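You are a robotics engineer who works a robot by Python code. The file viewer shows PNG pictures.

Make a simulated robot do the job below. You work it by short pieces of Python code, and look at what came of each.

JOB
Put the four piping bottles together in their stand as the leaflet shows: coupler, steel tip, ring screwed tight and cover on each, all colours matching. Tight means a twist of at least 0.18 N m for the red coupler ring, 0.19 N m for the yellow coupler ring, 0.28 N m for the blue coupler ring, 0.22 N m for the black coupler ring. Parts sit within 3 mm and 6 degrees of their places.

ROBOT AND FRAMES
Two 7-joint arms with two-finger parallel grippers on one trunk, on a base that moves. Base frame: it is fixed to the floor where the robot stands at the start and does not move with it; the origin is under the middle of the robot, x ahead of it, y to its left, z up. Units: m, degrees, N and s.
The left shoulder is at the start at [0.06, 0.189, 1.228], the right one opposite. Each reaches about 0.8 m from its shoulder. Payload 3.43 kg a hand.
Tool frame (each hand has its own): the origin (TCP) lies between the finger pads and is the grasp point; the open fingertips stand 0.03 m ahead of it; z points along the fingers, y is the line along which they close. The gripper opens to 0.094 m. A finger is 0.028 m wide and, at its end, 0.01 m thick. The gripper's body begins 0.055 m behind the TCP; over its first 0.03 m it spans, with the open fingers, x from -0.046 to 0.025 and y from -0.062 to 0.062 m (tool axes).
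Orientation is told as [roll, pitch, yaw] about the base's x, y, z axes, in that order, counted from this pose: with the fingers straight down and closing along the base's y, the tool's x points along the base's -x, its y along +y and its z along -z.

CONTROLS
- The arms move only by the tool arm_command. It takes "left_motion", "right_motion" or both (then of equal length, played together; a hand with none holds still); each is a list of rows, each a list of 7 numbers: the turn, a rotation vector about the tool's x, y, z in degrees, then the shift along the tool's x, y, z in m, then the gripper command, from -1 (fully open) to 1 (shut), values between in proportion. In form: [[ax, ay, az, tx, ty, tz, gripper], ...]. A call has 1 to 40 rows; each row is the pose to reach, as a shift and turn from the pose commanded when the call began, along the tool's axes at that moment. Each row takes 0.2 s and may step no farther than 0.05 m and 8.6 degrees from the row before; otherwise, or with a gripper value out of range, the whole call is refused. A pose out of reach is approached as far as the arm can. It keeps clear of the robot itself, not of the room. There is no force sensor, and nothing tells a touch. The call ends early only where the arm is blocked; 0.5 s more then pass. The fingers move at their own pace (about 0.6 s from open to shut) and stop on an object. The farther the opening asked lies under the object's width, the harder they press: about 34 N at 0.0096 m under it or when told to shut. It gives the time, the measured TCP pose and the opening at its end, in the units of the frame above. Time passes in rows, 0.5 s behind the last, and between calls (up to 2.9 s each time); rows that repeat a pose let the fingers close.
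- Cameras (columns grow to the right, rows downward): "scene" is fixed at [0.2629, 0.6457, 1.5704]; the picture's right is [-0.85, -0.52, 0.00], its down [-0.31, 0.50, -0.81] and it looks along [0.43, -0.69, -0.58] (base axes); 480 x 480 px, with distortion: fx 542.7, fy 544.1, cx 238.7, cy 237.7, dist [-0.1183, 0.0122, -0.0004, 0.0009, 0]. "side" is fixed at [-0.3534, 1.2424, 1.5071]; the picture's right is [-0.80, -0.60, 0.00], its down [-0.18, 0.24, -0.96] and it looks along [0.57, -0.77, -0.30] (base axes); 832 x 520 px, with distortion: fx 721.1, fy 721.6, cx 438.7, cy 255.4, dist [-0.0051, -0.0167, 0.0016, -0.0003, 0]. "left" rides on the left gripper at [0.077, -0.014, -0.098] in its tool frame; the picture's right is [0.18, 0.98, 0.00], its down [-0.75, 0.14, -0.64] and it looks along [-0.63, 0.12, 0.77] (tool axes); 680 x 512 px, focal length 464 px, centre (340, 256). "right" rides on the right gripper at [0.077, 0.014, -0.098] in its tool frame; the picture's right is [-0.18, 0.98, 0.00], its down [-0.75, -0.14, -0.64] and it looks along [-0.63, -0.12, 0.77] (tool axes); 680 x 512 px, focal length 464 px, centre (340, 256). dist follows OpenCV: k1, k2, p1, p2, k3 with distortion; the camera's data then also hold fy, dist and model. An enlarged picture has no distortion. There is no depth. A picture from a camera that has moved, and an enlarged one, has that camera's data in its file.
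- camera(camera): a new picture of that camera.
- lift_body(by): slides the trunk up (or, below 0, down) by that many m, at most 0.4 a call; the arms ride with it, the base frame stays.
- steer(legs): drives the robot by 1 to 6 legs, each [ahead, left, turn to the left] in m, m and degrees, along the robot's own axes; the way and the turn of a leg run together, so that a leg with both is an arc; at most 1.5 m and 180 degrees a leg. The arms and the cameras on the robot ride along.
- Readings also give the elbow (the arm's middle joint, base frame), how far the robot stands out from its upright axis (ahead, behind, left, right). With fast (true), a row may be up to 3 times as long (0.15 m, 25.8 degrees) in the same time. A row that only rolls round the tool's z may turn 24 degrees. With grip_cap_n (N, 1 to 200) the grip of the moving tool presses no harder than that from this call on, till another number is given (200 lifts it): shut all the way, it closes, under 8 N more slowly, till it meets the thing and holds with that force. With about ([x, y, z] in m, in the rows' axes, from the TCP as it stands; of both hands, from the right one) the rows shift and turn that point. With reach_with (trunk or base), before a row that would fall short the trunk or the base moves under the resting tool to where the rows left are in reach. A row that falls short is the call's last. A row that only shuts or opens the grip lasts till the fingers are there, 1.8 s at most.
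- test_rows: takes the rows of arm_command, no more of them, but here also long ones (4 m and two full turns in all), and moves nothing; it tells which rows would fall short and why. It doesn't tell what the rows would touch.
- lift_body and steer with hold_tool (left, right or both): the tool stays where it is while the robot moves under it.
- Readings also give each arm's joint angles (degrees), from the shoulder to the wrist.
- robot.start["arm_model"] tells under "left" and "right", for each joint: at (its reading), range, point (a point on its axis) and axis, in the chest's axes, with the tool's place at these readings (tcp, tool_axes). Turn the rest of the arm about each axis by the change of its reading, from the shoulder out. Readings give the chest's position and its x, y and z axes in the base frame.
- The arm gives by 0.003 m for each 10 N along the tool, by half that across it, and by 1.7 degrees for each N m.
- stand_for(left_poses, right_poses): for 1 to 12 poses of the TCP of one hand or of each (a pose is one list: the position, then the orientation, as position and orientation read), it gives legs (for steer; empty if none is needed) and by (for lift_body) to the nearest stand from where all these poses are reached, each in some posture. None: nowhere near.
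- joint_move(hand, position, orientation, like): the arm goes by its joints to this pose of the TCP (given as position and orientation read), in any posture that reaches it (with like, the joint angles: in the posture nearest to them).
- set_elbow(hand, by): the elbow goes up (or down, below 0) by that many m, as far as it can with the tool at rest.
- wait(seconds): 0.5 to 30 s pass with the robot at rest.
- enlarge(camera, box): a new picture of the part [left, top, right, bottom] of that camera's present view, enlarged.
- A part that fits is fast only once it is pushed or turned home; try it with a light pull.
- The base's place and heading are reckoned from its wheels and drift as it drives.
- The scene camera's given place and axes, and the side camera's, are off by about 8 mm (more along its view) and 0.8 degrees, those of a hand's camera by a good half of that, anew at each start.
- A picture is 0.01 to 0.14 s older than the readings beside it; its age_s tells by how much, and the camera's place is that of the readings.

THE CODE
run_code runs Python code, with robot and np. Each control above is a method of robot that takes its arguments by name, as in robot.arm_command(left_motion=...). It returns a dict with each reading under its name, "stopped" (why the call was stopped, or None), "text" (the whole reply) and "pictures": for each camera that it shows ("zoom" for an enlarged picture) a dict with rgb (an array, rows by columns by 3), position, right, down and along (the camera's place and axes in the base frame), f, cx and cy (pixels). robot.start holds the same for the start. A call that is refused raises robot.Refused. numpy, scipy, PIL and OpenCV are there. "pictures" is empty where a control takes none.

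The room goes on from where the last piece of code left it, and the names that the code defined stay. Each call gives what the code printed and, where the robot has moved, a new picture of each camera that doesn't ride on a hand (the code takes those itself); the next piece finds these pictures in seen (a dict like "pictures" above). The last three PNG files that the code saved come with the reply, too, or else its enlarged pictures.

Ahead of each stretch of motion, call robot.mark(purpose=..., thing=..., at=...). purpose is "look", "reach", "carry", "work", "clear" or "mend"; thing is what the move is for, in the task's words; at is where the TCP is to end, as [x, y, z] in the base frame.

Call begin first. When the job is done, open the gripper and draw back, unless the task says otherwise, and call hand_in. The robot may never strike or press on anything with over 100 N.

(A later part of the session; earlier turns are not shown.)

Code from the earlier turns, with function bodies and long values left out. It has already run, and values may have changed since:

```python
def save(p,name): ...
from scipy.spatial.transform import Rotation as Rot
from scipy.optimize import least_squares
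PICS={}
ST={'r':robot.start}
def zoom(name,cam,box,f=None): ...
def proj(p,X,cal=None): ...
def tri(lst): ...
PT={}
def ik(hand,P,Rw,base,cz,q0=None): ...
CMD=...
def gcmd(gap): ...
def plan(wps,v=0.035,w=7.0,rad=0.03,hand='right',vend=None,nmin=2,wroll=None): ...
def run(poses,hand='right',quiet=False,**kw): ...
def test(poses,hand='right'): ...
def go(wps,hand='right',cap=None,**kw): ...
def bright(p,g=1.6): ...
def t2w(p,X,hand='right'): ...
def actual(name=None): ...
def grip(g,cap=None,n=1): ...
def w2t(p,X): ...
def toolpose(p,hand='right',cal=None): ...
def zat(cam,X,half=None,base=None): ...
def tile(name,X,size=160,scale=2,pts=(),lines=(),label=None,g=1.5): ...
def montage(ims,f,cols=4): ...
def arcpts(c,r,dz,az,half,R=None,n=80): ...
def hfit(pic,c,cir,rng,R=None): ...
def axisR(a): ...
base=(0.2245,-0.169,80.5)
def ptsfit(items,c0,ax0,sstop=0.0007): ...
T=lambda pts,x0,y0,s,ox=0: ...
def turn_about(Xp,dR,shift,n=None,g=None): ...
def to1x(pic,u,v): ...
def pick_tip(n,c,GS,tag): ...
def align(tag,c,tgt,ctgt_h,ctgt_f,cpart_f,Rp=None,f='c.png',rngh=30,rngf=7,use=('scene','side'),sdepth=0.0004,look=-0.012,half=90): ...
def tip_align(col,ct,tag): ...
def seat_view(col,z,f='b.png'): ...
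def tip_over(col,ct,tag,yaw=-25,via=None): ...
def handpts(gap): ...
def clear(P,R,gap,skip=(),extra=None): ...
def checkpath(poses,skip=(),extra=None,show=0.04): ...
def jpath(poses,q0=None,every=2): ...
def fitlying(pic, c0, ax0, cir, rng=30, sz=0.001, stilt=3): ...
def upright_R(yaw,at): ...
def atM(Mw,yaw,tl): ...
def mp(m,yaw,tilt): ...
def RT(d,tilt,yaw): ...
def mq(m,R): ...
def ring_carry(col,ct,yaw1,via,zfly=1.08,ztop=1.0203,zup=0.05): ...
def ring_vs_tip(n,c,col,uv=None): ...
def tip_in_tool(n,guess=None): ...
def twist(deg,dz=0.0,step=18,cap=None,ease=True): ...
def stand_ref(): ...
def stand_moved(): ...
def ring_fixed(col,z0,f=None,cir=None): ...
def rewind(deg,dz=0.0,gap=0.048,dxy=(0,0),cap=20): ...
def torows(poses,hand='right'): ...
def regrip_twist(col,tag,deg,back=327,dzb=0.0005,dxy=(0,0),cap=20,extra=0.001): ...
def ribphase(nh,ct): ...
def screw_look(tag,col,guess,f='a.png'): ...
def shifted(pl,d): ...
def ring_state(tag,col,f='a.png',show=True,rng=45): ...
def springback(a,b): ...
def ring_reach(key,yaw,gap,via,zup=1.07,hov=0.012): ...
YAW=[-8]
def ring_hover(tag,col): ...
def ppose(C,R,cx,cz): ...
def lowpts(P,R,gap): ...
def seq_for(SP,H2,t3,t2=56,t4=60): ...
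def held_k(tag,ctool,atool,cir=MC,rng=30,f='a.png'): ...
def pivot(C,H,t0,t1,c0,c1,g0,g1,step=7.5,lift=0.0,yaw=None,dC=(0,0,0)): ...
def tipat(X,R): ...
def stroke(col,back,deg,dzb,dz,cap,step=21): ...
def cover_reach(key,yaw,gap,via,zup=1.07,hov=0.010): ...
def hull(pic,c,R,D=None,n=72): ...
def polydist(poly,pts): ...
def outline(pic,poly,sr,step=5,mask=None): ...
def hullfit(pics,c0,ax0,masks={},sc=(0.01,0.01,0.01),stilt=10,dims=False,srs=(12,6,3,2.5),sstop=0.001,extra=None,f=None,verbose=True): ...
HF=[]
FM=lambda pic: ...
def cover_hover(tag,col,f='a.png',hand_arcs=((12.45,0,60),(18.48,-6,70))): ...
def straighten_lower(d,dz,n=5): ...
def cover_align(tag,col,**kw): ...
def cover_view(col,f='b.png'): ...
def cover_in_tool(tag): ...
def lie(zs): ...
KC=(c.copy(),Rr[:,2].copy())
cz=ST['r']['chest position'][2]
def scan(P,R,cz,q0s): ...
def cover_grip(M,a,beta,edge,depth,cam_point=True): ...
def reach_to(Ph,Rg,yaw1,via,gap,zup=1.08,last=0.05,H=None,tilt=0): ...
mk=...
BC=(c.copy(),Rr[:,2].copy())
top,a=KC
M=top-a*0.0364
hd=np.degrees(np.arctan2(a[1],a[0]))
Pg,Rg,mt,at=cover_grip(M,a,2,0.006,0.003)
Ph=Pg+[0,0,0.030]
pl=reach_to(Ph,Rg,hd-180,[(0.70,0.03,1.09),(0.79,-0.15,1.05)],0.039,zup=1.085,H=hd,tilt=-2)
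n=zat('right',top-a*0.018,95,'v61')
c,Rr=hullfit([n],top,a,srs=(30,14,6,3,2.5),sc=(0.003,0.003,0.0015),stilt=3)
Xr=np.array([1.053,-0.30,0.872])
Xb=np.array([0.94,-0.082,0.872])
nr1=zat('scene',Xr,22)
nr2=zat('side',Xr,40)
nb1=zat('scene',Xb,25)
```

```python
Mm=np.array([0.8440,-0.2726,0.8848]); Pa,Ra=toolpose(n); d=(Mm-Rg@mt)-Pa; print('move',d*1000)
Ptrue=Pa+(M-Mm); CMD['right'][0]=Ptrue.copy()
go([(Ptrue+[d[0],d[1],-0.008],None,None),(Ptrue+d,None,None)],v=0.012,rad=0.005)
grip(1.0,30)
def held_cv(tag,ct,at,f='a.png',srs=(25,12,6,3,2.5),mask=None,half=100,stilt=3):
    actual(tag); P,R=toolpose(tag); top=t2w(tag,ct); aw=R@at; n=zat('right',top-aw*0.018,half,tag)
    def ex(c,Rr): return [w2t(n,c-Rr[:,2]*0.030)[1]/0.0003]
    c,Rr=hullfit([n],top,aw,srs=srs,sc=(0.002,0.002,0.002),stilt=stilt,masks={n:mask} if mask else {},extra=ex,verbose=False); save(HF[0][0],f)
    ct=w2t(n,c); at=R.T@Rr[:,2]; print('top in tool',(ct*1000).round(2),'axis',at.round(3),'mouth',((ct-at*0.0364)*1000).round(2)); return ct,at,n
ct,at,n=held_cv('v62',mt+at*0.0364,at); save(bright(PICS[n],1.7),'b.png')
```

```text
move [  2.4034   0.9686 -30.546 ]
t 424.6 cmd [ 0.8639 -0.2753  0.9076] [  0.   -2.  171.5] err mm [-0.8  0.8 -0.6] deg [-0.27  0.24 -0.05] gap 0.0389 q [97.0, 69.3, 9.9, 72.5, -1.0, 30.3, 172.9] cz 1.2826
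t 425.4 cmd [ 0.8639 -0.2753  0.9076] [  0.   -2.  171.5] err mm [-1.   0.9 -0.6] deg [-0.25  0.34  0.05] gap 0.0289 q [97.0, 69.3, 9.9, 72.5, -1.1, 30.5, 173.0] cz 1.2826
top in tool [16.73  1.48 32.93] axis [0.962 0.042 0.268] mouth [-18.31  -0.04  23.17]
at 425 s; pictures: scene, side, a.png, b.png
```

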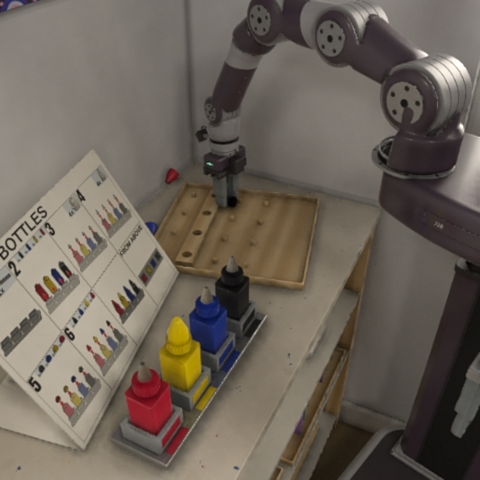

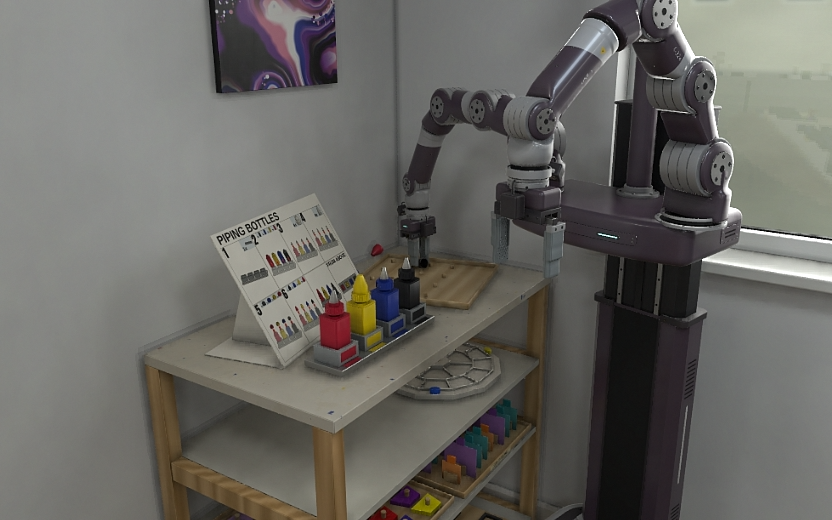

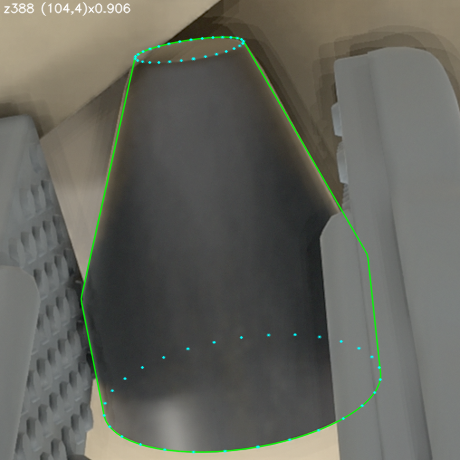

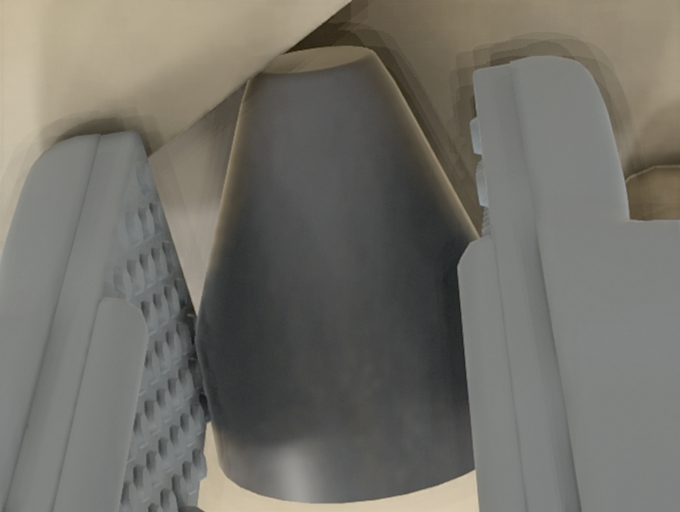

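```python
CVT=(ct.copy(),at.copy()); mt=ct-at*0.0364
def place_R(at,h,above):
    lean=np.degrees(np.arctan2(abs(at[0]),-at[2])); R=RT(h,lean,h+180 if above else h); return axisR(R@at).T@R,lean
HP=3; Rf,lean=place_R(at,HP,True); Pf=PT['g_k']+[0,0,0.008]-Rf@mt; print(lean,Pf)
robot.mark(purpose='carry',thing='black cover',at=[float(Pf[0]),float(Pf[1]),float(Pf[2]-0.014)])
P=CMD['right'][0]; go([(P+[-0.003,0,0.02],None,None)],v=0.012)
ct,at,n=held_cv('v63',ct,at,srs=(8,4,3,2.5)); CVT=(ct.copy(),at.copy()); mt=ct-at*0.0364; save(bright(PICS['v63'],1.5),'b.png')
Rf,lean=place_R(at,HP,True); Pf=PT['g_k']+[0,0,0.008]-Rf@mt; print(lean,Pf)
P,R,g=CMD['right']
def rollpath(P1,deg,step=20,via=None):
    P,R,g=CMD['right']; N=int(np.ceil(abs(deg)/step))+2; tt=np.linspace(0,N,400); sp=np.minimum(1,np.minimum(tt/2,(N-tt)/2)); cs=np.r_[0,np.cumsum((sp[1:]+sp[:-1])/2)]; cs/=cs[-1]; out=[]; via=(P+P1)/2 if via is None else np.array(via)
    for s in np.interp(np.arange(1,N+1),tt,cs): out.append(((1-s)**2*P+2*s*(1-s)*via+s*s*np.array(P1),R@Rot.from_euler('z',-deg*s,degrees=True).as_matrix(),g))
    return out
plA=rollpath(np.array([0.80,-0.12,1.01]),290,via=[0.85,-0.25,1.0])
C0=list(CMD['right']); CMD['right']=list(plA[-1])
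wps=[(*mq([0.785,-0.085,1.01],RT(2,21,135)),None),(*mq([0.765,-0.035,1.065],RT(4,57,165)),None),(*mq([0.68,0.035,1.075],RT(4,88,182)),None),(Pf+[0,0,0.042],Rf,None)]
plB=plan(wps,v=0.036,w=8.2,rad=0.03); CMD['right']=C0
plB+=[(Pf+[0,0,0.042*s],Rf,g) for s in (0.85,0.58,0.3,0.08,0)]
ex=[mt,ct]; checkpath(plA+plB,extra=ex); checkpath(plB[:-5],extra=ex); jpath(plA+plB,every=3); test(plA[1::2]+[plA[-1]]+plB+[(Pf-[0,0,0.02],Rf,g)])
```

```text
105.56174193917408 [0.6059 0.0551 1.0163]
t 426.5 cmd [ 0.8609 -0.2753  0.9276] [  0.   -2.  171.5] err mm [-0.8  0.3 -2.4] deg [-0.25  0.34  0.05] gap 0.0289 q [97.1, 65.6, 10.3, 75.4, -1.1, 30.7, 172.9] cz 1.2826
top in tool [16.5   1.24 33.17] axis [0.965 0.038 0.26 ] mouth [-18.62  -0.13  23.69]
105.09469265872781 [0.6054 0.055  1.0167]
clear mm {'table': (36, 0), 'b': (38, 40), 'k': (0, 38), 'trayparts': (0, 0)} rows 42
clear mm {'k': (14, 19)} rows 20
0 [ 97.  65.  10.  76.  -1.  31. 168.] step 5 
3 [ 96.  60.  11.  81.  -1.  30. 116.] step 19 
6 [93. 55. 12. 86. -0. 29. 60.] step 18 
9 [89. 50. 13. 92. -0. 27.  6.] step 18 
12 [ 84.  45.  15.  97.   0.  25. -47.] step 18 
15 [ 78.  42.  16. 101.   1.  23. -95.] step 13 
18 [  76.   39.   18.  105.   -3.   16. -100.] step 5 
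21 [ 71.  11.  56.  94. -41.   5. -78.] step 22 
23 [ 67. -17.  89.  80. -71.   6. -56.] step 24 
24 [  63.  -18.   87.   88. -129.   12.    1.] step 58 
27 [  53.  -18.   86.  101. -149.   41.   16.] step 9 
29 [  41.  -18.   91.  102. -140.   55.   11.] step 9 ERR 9.8
30 [  32.  -18.   91.  100. -129.   55.    5.] step 11 ERR 31.2
31 [  24.  -18.   92.   98. -121.   55.   -0.] step 8 ERR 52.7
32 [  18.  -18.   92.   97. -115.   55.   -5.] step 6 ERR 74.2
33 [  12.  -18.   93.   96. -110.   55.   -9.] step 6 ERR 96.5
34 [   7.  -18.   95.   93. -106.   55.  -11.] step 6 ERR 121.0
35 [   2.  -18.   95.   94. -103.   55.  -12.] step 4 ERR 139.5
36 [   1.  -18.   95.   94. -102.   55.  -12.] step 1 ERR 145.6
37 [   1.  -18.   95.   94. -102.   55.  -12.] step 0 ERR 146.0
38 [  -0.  -16.   95.   93. -101.   55.  -10.] step 2 ERR 147.1
39 [  -1.  -11.   95.   90. -100.   55.   -9.] step 5 ERR 148.1
40 [ -2.  -7.  95.  88. -99.  55.  -8.] step 4 ERR 148.8
41 [ -2.  -6.  95.  87. -99.  55.  -7.] step 1 ERR 149.0
right hand would fall short: row 22, 23, 24, 25, 26, 27, 28, 29, 30, 31, 32, 33, 34, 35 (row 22: joint 2, 6 at its end (1 is at the shoulder); short by 0.01 m and 9.0 degrees; another posture of the arm reaches the last pose; with reach_with the robot looks for a place from which the rows are in reach)
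at 427 s; pictures: scene, side, a.png, b.png
```

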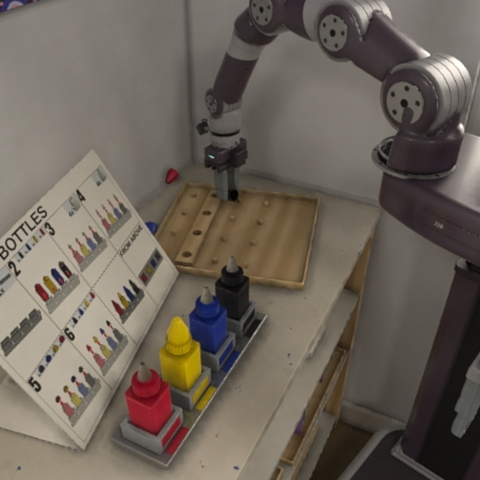

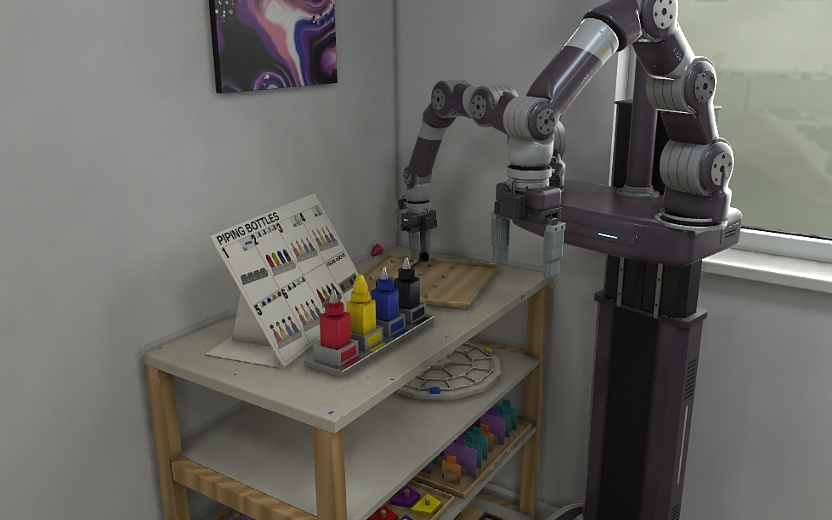

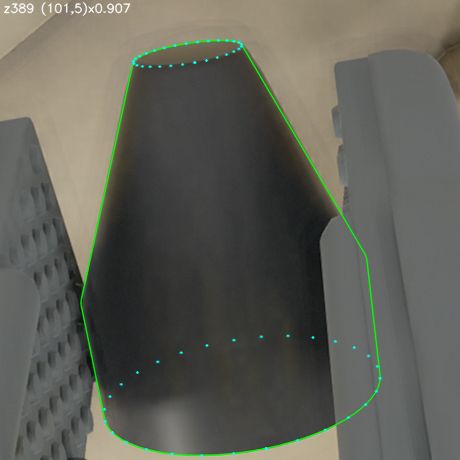

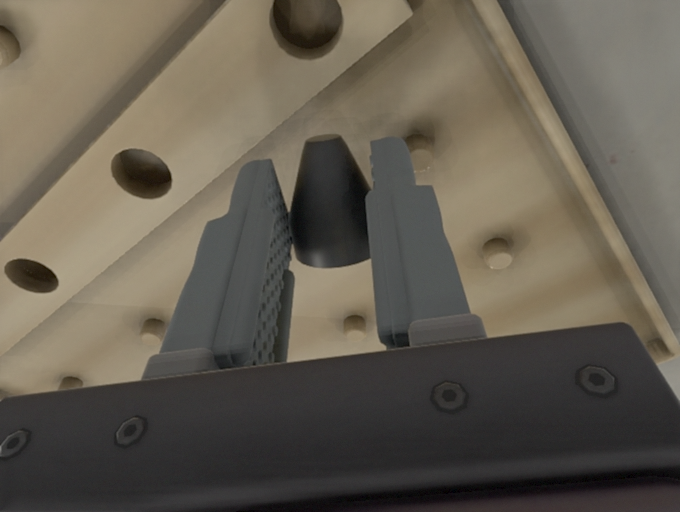

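```python
from scipy.interpolate import PchipInterpolator
def sweep(keys,v=0.036,w=8.2,off=(0,0,0.026),Rend=None,gaps=None):
    """keys: x,y,z of the point off (tool frame), heading, lean, yaw. Starts at the commanded pose."""
    K=np.array(keys,float); off=np.array(off); P0,R0,g0=CMD['right']; K[0,:3]=P0+R0@off
    def Rof(k): return RT(k[3],k[4],k[5])
    sg=[max(np.linalg.norm(K[i+1,:3]-K[i,:3])/v,np.hypot(K[i+1,4]-K[i,4],K[i+1,5]-K[i,5])/w,0.5) for i in range(len(K)-1)]; u=np.r_[0,np.cumsum(sg)]; f=PchipInterpolator(u,K)
    e0=Rot.from_matrix(R0@Rof(K[0]).T).as_rotvec(); e1=np.zeros(3) if Rend is None else Rot.from_matrix(Rend@Rof(K[-1]).T).as_rotvec()
    G=np.full(len(K),g0) if gaps is None else np.array([g0 if x is None else gcmd(x) for x in gaps])
    def pose(t):
        k=f(t); R=Rot.from_rotvec(e0*max(0,1-t/u[1])+e1*max(0,(t-u[-2])/(u[-1]-u[-2]))).as_matrix()@Rof(k); return k[:3]-R@off,R,float(np.interp(t,u,G))
    ts=np.linspace(0,u[-1],300); ps=[pose(t) for t in ts]
    ds=[max(np.linalg.norm(b[0]-a[0])/v,np.degrees(Rot.from_matrix(a[1].T@b[1]).magnitude())/w,1e-6) for a,b in zip(ps,ps[1:])]; S=np.r_[0,np.cumsum(ds)]
    N=max(3,int(np.ceil(S[-1]+2))); tt=np.linspace(0,N,400); ra=min(2,N/2); sp=np.minimum(1,np.minimum(tt/ra,(N-tt)/ra)); cs=np.r_[0,np.cumsum((sp[1:]+sp[:-1])/2)]; cs*=S[-1]/cs[-1]
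    return [pose(np.interp(s,S,ts)) for s in np.interp(np.arange(1,N+1),tt,cs)]
plA=rollpath(np.array([0.80,-0.13,1.02]),300,via=[0.85,-0.25,1.01]); yA=hd-180+300
Ef=Pf+[0,0,0.042]+Rf@np.array([0,0,0.026])
for h1 in (0,4,8):
    C0=list(CMD['right']); CMD['right']=list(plA[-1])
    plB=sweep([(0,0,0,h1,-2,yA),(0.795,-0.11,1.005,h1,22,128),(0.765,-0.035,1.065,4,57,160),(0.68,0.035,1.075,4,88,181),(*Ef,HP,lean,HP+180)],Rend=Rf); CMD['right']=C0
    plB+=[(Pf+[0,0,0.042*s],Rf,g) for s in (0.85,0.58,0.3,0.08,0)]
    print(h1,len(plB)); test(plA[1::2]+[plA[-1]]+plB+[(Pf-[0,0,0.02],Rf,g)])
    if h1==4: keepB=plB
checkpath(keepB[:-5],extra=ex); jpath(plA+keepB,every=3)
```

```text
0 24
right hand would fall short: row 21, 22, 23, 24, 25, 26, 27, 28, 29, 30, 31, 32, 33, 34 (row 21: joint 2, 6 at its end (1 is at the shoulder); short by 0.014 m and 16.0 degrees; another posture of the arm reaches the last pose; with reach_with the robot looks for a place from which the rows are in reach)
4 24
every row is in reach
8 24
right hand would fall short: row 15, 16 (row 15: joint 2, 3, 7 at its end (1 is at the shoulder); short by 0.006 m and 12.0 degrees; another posture of the arm reaches the last pose; with reach_with the robot looks for a place from which the rows are in reach)
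clear mm {'k': (14, 18)} rows 19
0 [ 97.  65.  10.  76.  -1.  31. 168.] step 5 
3 [ 96.  60.  11.  81.  -1.  31. 114.] step 19 
6 [93. 54. 12. 86. -0. 30. 56.] step 19 
9 [90. 49. 13. 92. -0. 28. -1.] step 19 
12 [ 85.  44.  14.  97.   0.  26. -56.] step 18 
15 [  79.   41.   16.  102.    1.   24. -106.] step 13 
18 [  78.   37.   19.  107.    2.   13. -115.] step 8 
21 [  75.   26.   31.  117.    2.  -18. -126.] step 10 
24 [  65.   20.   39.  126.   10.  -45. -140.] step 9 
27 [  48.   21.   48.  127.   26.  -72. -149.] step 9 
30 [  18.   32.   57.  117.   55.  -90. -150.] step 12 
33 [  -8.   51.   57.   98.   89.  -99. -154.] step 9 
36 [ -13.   61.   55.   88.   97. -104. -157.] step 1 
39 [ -13.   68.   54.   82.   96. -104. -158.] step 2 
40 [ -13.   69.   54.   81.   96. -104. -158.] step 1
at 427 s; pictures: scene, side
```

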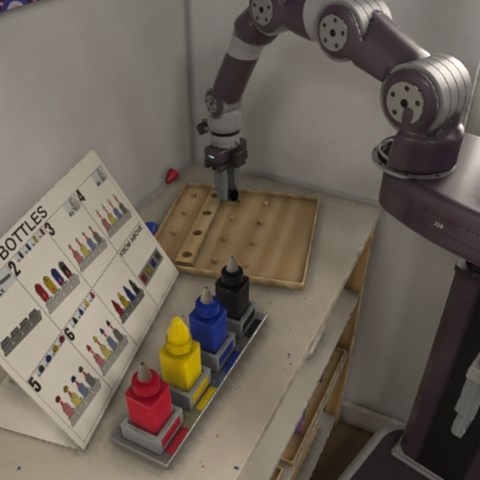

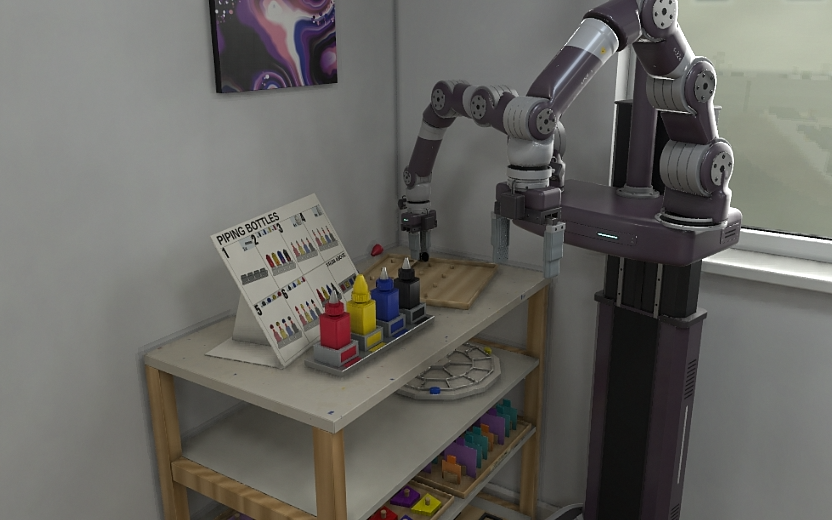

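```python
try:
    run(plA)
except robot.Refused as e:
    print('refused',e); raise
ok=None
for h1 in (4,5,3,6,2):
    plB=sweep([(0,0,0,h1,-2,yA),(0.795,-0.11,1.005,h1,22,128),(0.765,-0.035,1.065,4,57,160),(0.68,0.035,1.075,4,88,181),(*Ef,HP,lean,HP+180)],Rend=Rf)
    plB+=[(Pf+[0,0,0.042*s],Rf,g) for s in (0.85,0.58,0.3,0.08,0)]
    txt=robot.test_rows(right_motion=torows(plB+[(Pf-[0,0,0.02],Rf,g)]))['text']; print(h1,txt[:100])
    if 'every row' in txt: ok=plB; break
if ok:
    run(ok); actual('v64'); save(bright(PICS['v64'],1.6),'a.png'); cover_view('k')
```

```text
refused row 2 steps farther than a row can; nothing moved
Traceback (most recent call last):
  File "code193", line 3, in <module>
    run(plA)
    ~~~^^^^^
  File "code18", line 40, in run
    r=keep(robot.arm_command(**{hand+'_motion':torows(ch,hand)},**kw))
           ~~~~~~~~~~~~~~~~~^^^^^^^^^^^^^^^^^^^^^^^^^^^^^^^^^^^^^^^^^
Refused: row 2 steps farther than a row can; nothing moved
at 427 s; pictures: scene, side
```

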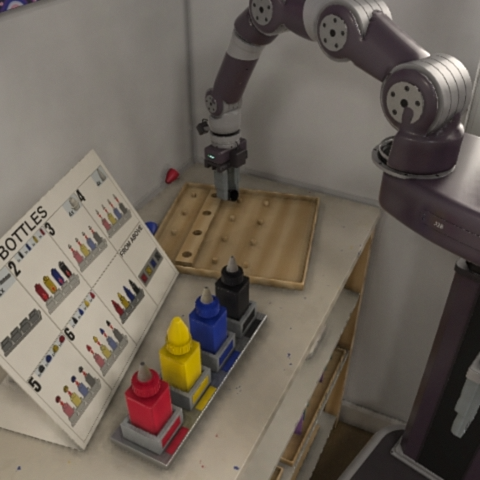

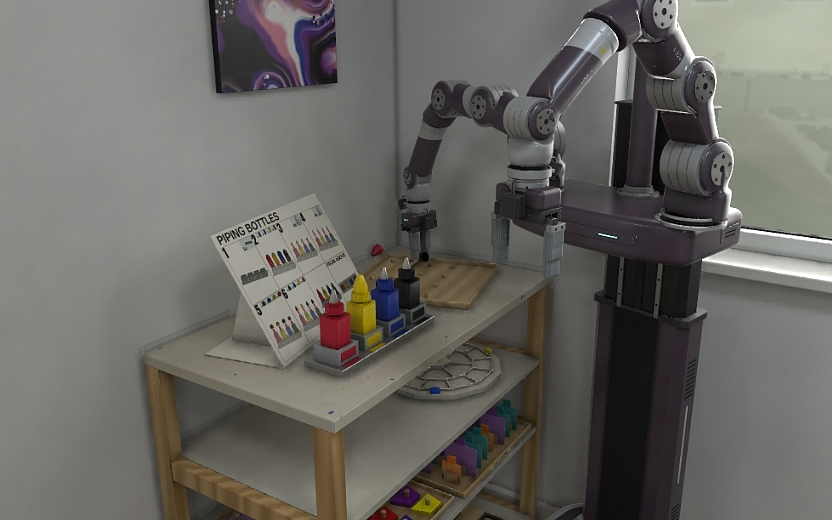

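```python
run(plA,fast=True)
ok=None
for h1 in (4,5,3,6,2):
    plB=sweep([(0,0,0,h1,-2,yA),(0.795,-0.11,1.005,h1,22,128),(0.765,-0.035,1.065,4,57,160),(0.68,0.035,1.075,4,88,181),(*Ef,HP,lean,HP+180)],Rend=Rf)
    plB+=[(Pf+[0,0,0.042*s],Rf,g) for s in (0.85,0.58,0.3,0.08,0)]
    txt=robot.test_rows(right_motion=torows(plB+[(Pf-[0,0,0.02],Rf,g)]))['text']; print(h1,txt[:100])
    if 'every row' in txt: ok=plB; break
if ok and abs(ST['r']['right_finger_gap']-0.0289)<0.001:
    run(ok); actual('v64'); save(bright(PICS['v64'],1.6),'a.png'); cover_view('k')
```

```text
t 430.5 cmd [ 0.8  -0.13  1.02] [  1.7  -1.  111.4] err mm [-1.   1.5 -2.6] deg [0.03 0.19 0.05] gap 0.0289 q [79.0, 39.4, 20.2, 99.2, 1.1, 23.4, -111.0] cz 1.2895
4 every row is in reach
t 436.2 cmd [0.6054 0.055  1.0167] [171.8  74.8  -4.9] err mm [-1.2 -0.1  0.9] deg [-0.04  0.15  0.31] gap 0.0287 q [-13.5, 57.6, 78.1, 59.7, 94.2, -104.4, -166.3] cz 1.2871
at 436 s; pictures: scene, side, a.png, b.png
```

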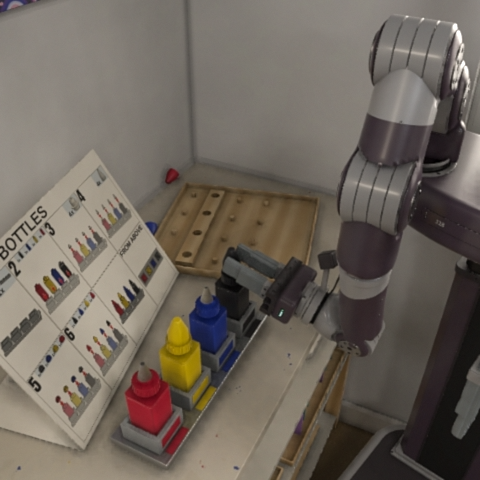

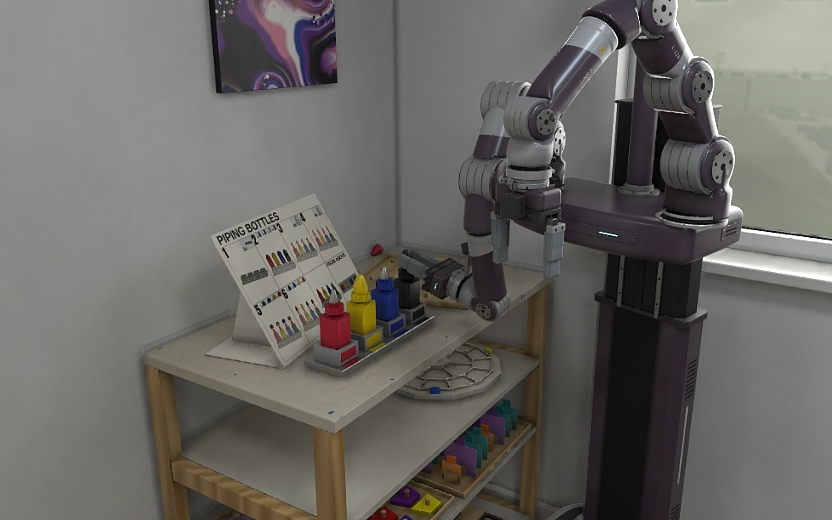

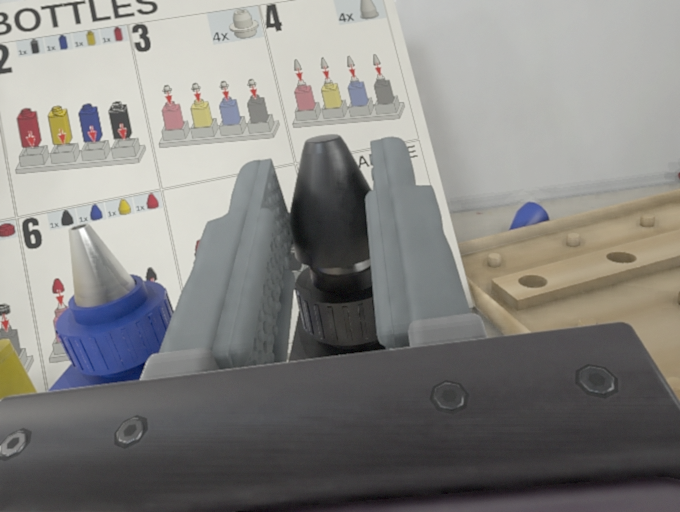

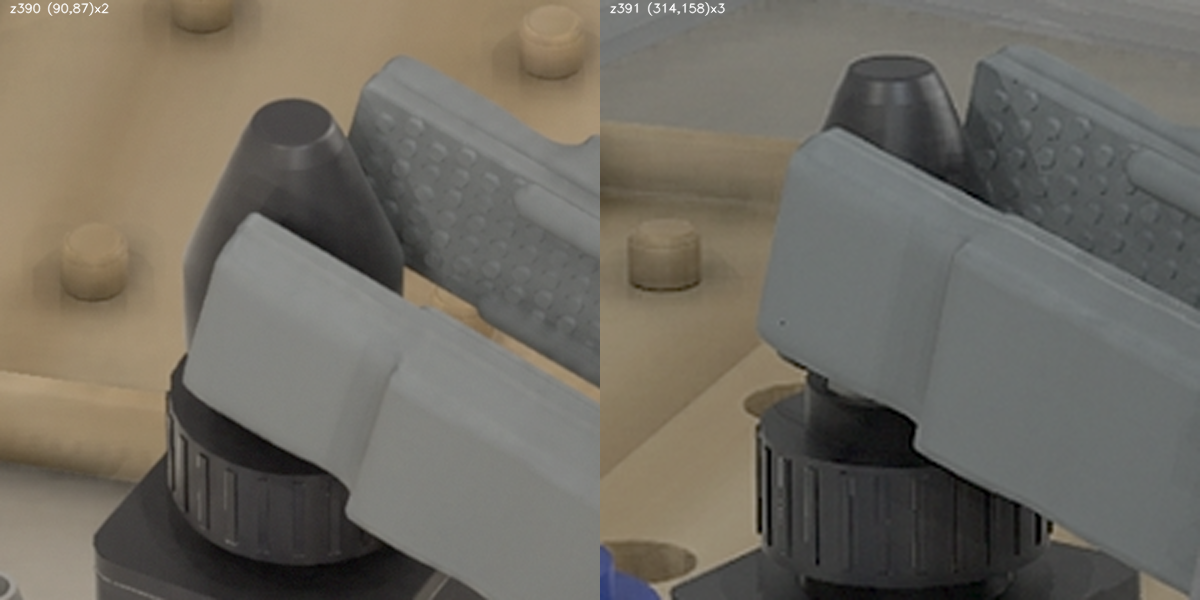

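```python
zoom('kz','right',[185,125,484,350]); zoom('kz2','right',[260,240,406,350])
save(bright(PICS['kz'],1.8),'a.png'); save(bright(PICS['kz2'],2.0),'b.png')
zoom('bz','right',[470,170,583,255]); save(bright(PICS['bz'],1.4),'c.png')
Pa,Ra=toolpose('kz'); print(t2w('kz',CVT[0]),Ra@CVT[1],t2w('kz',mt))
```

```text
[0.6332 0.0573 1.042 ] [ 0.0006 -0.0017  1.    ] [0.6331 0.0573 1.0056]
at 436 s; pictures: a.png, b.png, c.png
```

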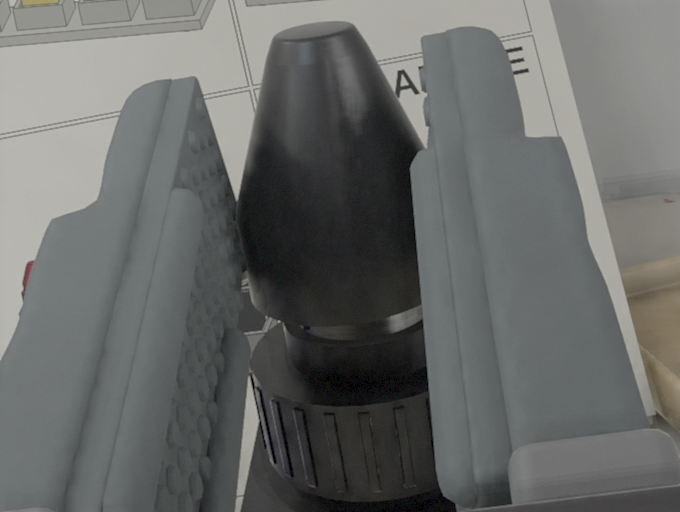

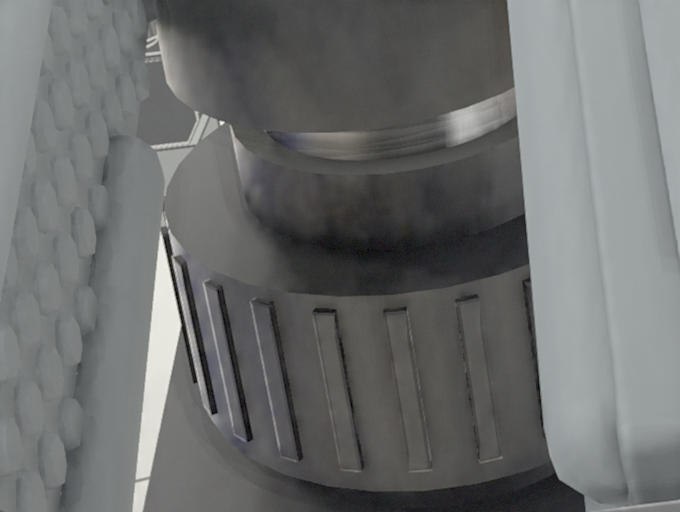

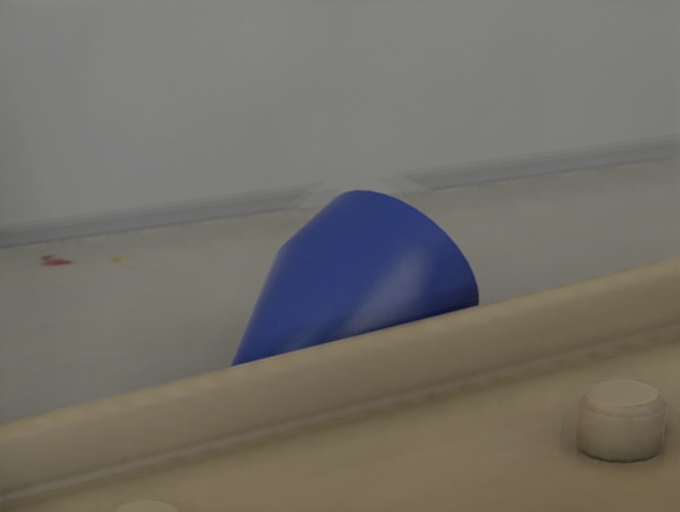

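```python
def circdist(pic,cc,r,dz,R,pts):
    uv=proj(pic,arcpts(cc,r/1000,dz/1000,0,180,R,361)); pts=np.array(pts,float)
    i=np.argmin(np.linalg.norm(pts[:,None]-uv[None,:-1],axis=2),axis=1); t=uv[i+1]-uv[i]; t/=np.linalg.norm(t,axis=1)[:,None]; d=pts-uv[i]; return d[:,0]*t[:,1]-d[:,1]*t[:,0]
def joint(cov,sil,rng_,top0,a0,g0):
    R0=axisR(a0); H=lambda p:PICS[p]['cam']=='right'
    def un(x): return top0+x[:3],Rot.from_rotvec(R0@np.array([x[3],x[4],0])).as_matrix()@R0,g0+x[5:8],x[8:11]
    def fn(x):
        c,R,g,s=un(x); out=[]
        for p,r,dz,pts in cov: out.append(circdist(p,c-(s if H(p) else 0),r,dz,R,pts)/(1.5 if H(p) else 0.6))
        for p,pts in sil: out.append(polydist(hull(p,c-(s if H(p) else 0),R),np.array(pts,float))/(1.5 if H(p) else 0.6))
        for p,r,dz,pts in rng_: out.append(circdist(p,g-(s if H(p) else 0),r,dz,None,pts)/(1.5 if H(p) else 0.6))
        return np.r_[np.concatenate(out),s/0.002,x[5:8]/[0.0015,0.0015,0.0004],x[3:5]/0.08]
    s=least_squares(fn,np.zeros(11),x_scale=[1e-3]*3+[.02]*2+[1e-3]*6,loss='soft_l1'); c,R,g,st=un(s.x); m=c-R[:,2]*0.0364
    print('mouth - collar mm',((m-g)*1000).round(2),'axis',R[:,2].round(3),'ring',g.round(4),'stop',(st*1000).round(1),'rms',np.sqrt(np.mean(s.fun**2)).round(2)); return c,R,g,st
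S_=lambda p:T(p,90,87,2); D_=lambda p:T(p,314,158,3,600)
cov=[('kz',5.35,0,[(273,38),(285,28),(315,22),(340,22),(353,27),(340,34),(310,39),(285,41)]),('kz2',15.05,-36.4,[(170,88),(195,110),(240,125),(310,132),(380,129),(440,115),(480,100),(512,87)]),
 ('z390',5.35,0,S_([(293,98),(268,105),(251,122),(265,139),(293,145),(322,138),(335,121),(320,104)])),('z391',5.35,0,D_([(891,56),(862,60),(848,67),(865,77),(892,80),(922,76),(934,66),(918,59)]))]
sil=[('kz',[(262,88),(249,145),(237,208),(245,270),(380,68),(420,142)]),('z390',S_([(184,270),(217,190),(186,340),(403,262),(375,197)])),('z391',D_([(827,122),(960,148)]))]
rg_=[('kz2',12.45,0,[(232,125),(250,150),(290,167),(350,174),(420,170),(480,152),(515,137)]),('kz2',18.48,-6,[(165,200),(172,232),(205,265),(260,287),(340,296),(420,290),(480,278),(525,263)]),('kz2',18.48,-21.3,[(230,445),(280,472),(340,487),(400,491),(470,484),(540,465)]),
 ('z390',18.48,-6,S_([(172,405),(190,440),(230,465),(280,475),(320,473)])),('z390',18.48,-21.3,S_([(185,510),(220,545),(280,565),(340,562),(375,548)])),('z391',18.48,-6,D_([(760,430),(790,452),(850,465),(910,468),(945,466)])),('z391',18.48,-21.3,D_([(765,550),(810,575),(900,587),(980,580),(1040,555)]))]
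c,Rr,gq,stq=joint(cov,sil,rg_,t2w('kz',CVT[0]),Ra@CVT[1],PT['g_k'])
print('in tool',w2t('kz',c-stq)*1000,Ra.T@Rr[:,2])
```

```text
mouth - collar mm [0.24 1.54 4.59] axis [ 0.01  -0.012  1.   ] ring [0.6333 0.0559 0.9968] stop [-0.2 -0.1 -3.9] rms 1.45
in tool [15.9077  1.4505 33.935 ] [0.9621 0.0487 0.2683]
at 436 s; pictures: none, as the robot has not moved
```

```python
CVT=(w2t('kz',c-stq),Ra.T@Rr[:,2])
P,R,g=CMD['right']; P1=P+[-0.00024,-0.00154,-0.0012]
run([(P1,R,g),(P1-[0,0,0.0008],R,g),(P1-[0,0,0.0028],R,g),(P1-[0,0,0.005],R,g),(P1-[0,0,0.0062],R,g)])
def side_state(tag,col,box,f='a.png',arcs=[(18.48,-6,55),(18.48,-21.3,50)]):
    actual(tag); nm=tag+'z'; zoom(nm,'right',box); ct,at=CVT; Pa,Ra=toolpose(tag); top=t2w(tag,ct); aw=Ra@at; m=top-aw*0.0364
    save(bright(PICS[nm],2.0),f); return nm,top,aw,m
nm,top,aw,m=side_state('v65','k',[260,220,406,330]); cover_view('k')
```

```text
t 437.4 cmd [0.6052 0.0534 1.0093] [171.8  74.8  -4.9] err mm [-0.6  1.6  0.3] deg [-0.02  0.05  0.21] gap 0.0287 q [-13.5, 59.7, 77.4, 58.3, 94.3, -104.5, -166.3] cz 1.2871
at 437 s; pictures: scene, side, a.png, b.png
```

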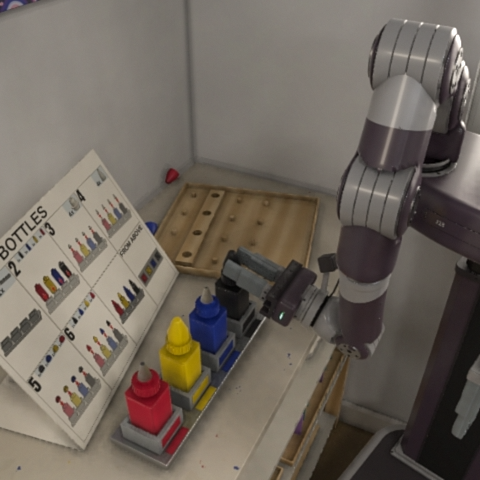

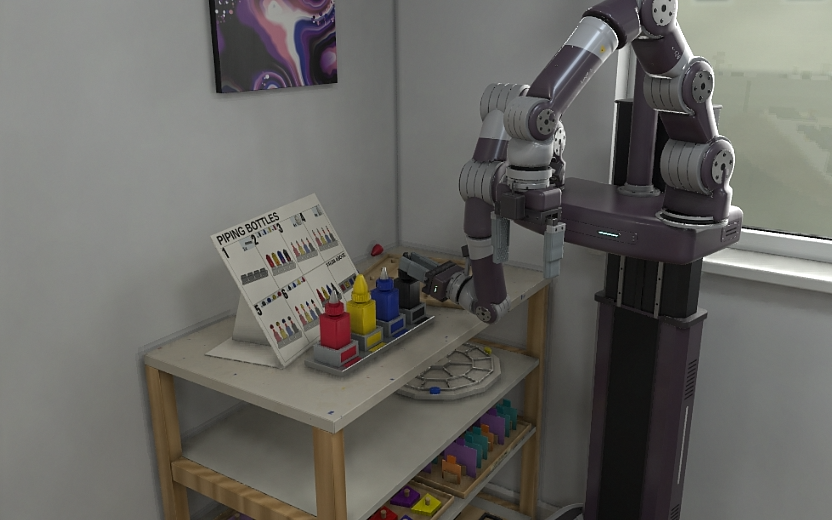

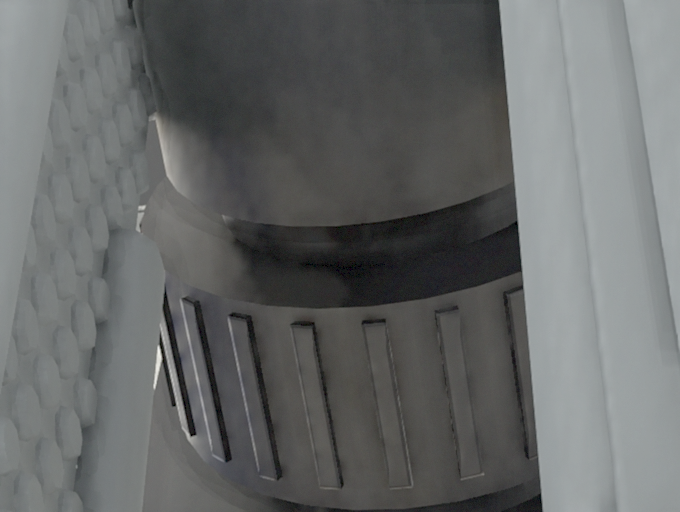

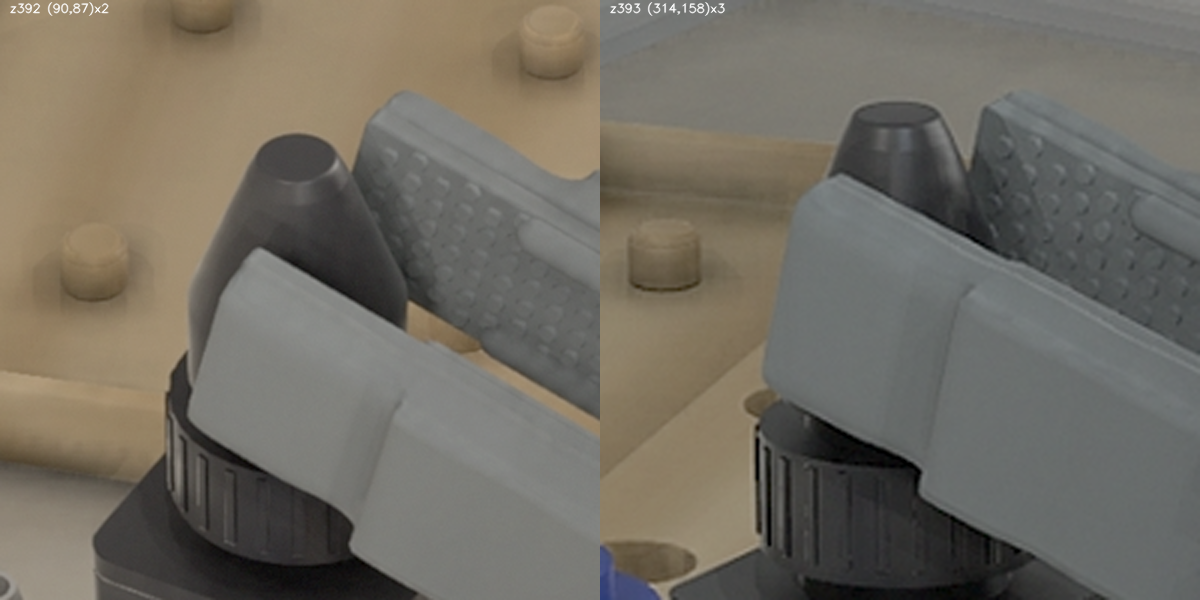

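```python
P,R,g=CMD['right']; robot.mark(purpose='work',thing='black cover (press home)',at=[float(P[0]),float(P[1]),float(P[2]-0.0045)])
run([(P+[0,-0.0006*min(1,2*s),-0.0092*s],R,g) for s in (0.2,0.45,0.7,0.9,1)])
nm,top,aw,m=side_state('v66','k',[260,220,406,330]); cover_view('k')
```

```text
t 438.4 cmd [0.6052 0.0528 1.0001] [171.8  74.8  -4.9] err mm [-1.2  0.1  4.4] deg [ 0.11 -0.77  0.34] gap 0.0288 q [-13.1, 62.2, 76.5, 56.6, 94.0, -105.4, -166.2] cz 1.2866
at 438 s; pictures: scene, side, a.png, b.png
```

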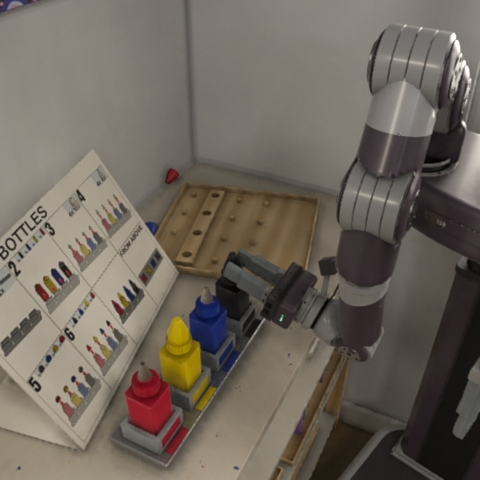

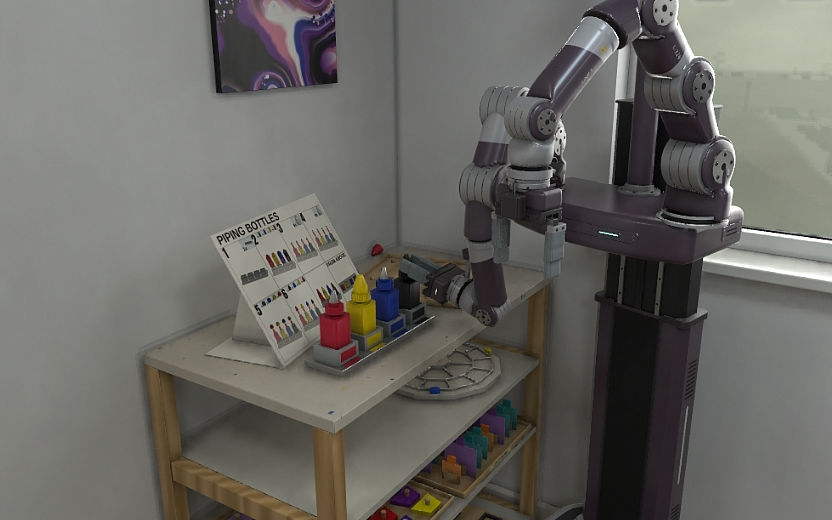

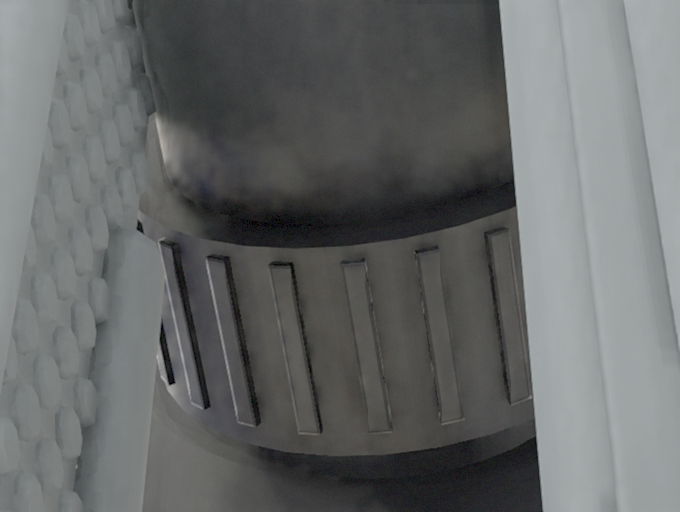

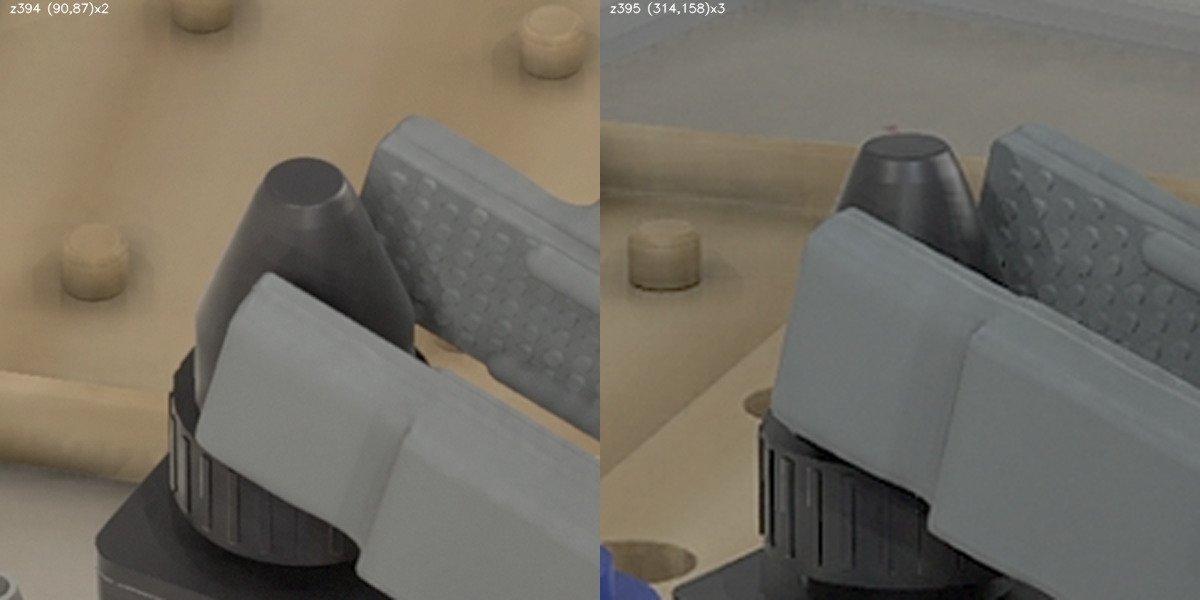

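```python
P,R,g=CMD['right']; robot.mark(purpose='work',thing='black cover (light pull to try it)',at=[float(P[0]),float(P[1]),float(P[2]+0.008)])
run([(P+[0,0,0.008*s],R,g) for s in (0.35,0.7,0.92,1)])
nm,top,aw,m=side_state('v67','k',[260,220,406,330]); cover_view('k')
mkb={'bz':lambda u,v:v<428-0.25*u-6,'z387':lambda u,v:v<36+(95+(u-42)*1.3*1.5-190*1.5+60)/1.3-6 and v<36+(305-((u-42)*1.3-300)*1.55)/1.3-8}
c,Rr=hullfit(['bz','z305','z387'],BC[0],BC[1],masks={**mk,**mkb},srs=(20,10,6,3,2.5),extra=lie(0.860),stilt=10,sstop=0.003,f='c.png'); print('heading',np.degrees(np.arctan2(Rr[1,2],Rr[0,2])))
```

```text
t 439.3 cmd [0.6052 0.0528 1.0081] [171.8  74.8  -4.9] err mm [-0.6  1.1 -1.2] deg [0.03 0.04 0.42] gap 0.0289 q [-13.4, 60.5, 77.1, 57.9, 94.2, -104.5, -166.1] cz 1.2859
top [ 0.929  -0.0671  0.8648] axis [-0.551  0.749 -0.367] mouth [ 0.949  -0.0944  0.8782] stop [-8.4 -2.   3.4] {'bz': 0.86, 'z305': 0.23, 'z387': 0.1} 
heading 126.36387695280882
at 439 s; pictures: scene, side, a.png, b.png, c.png
```

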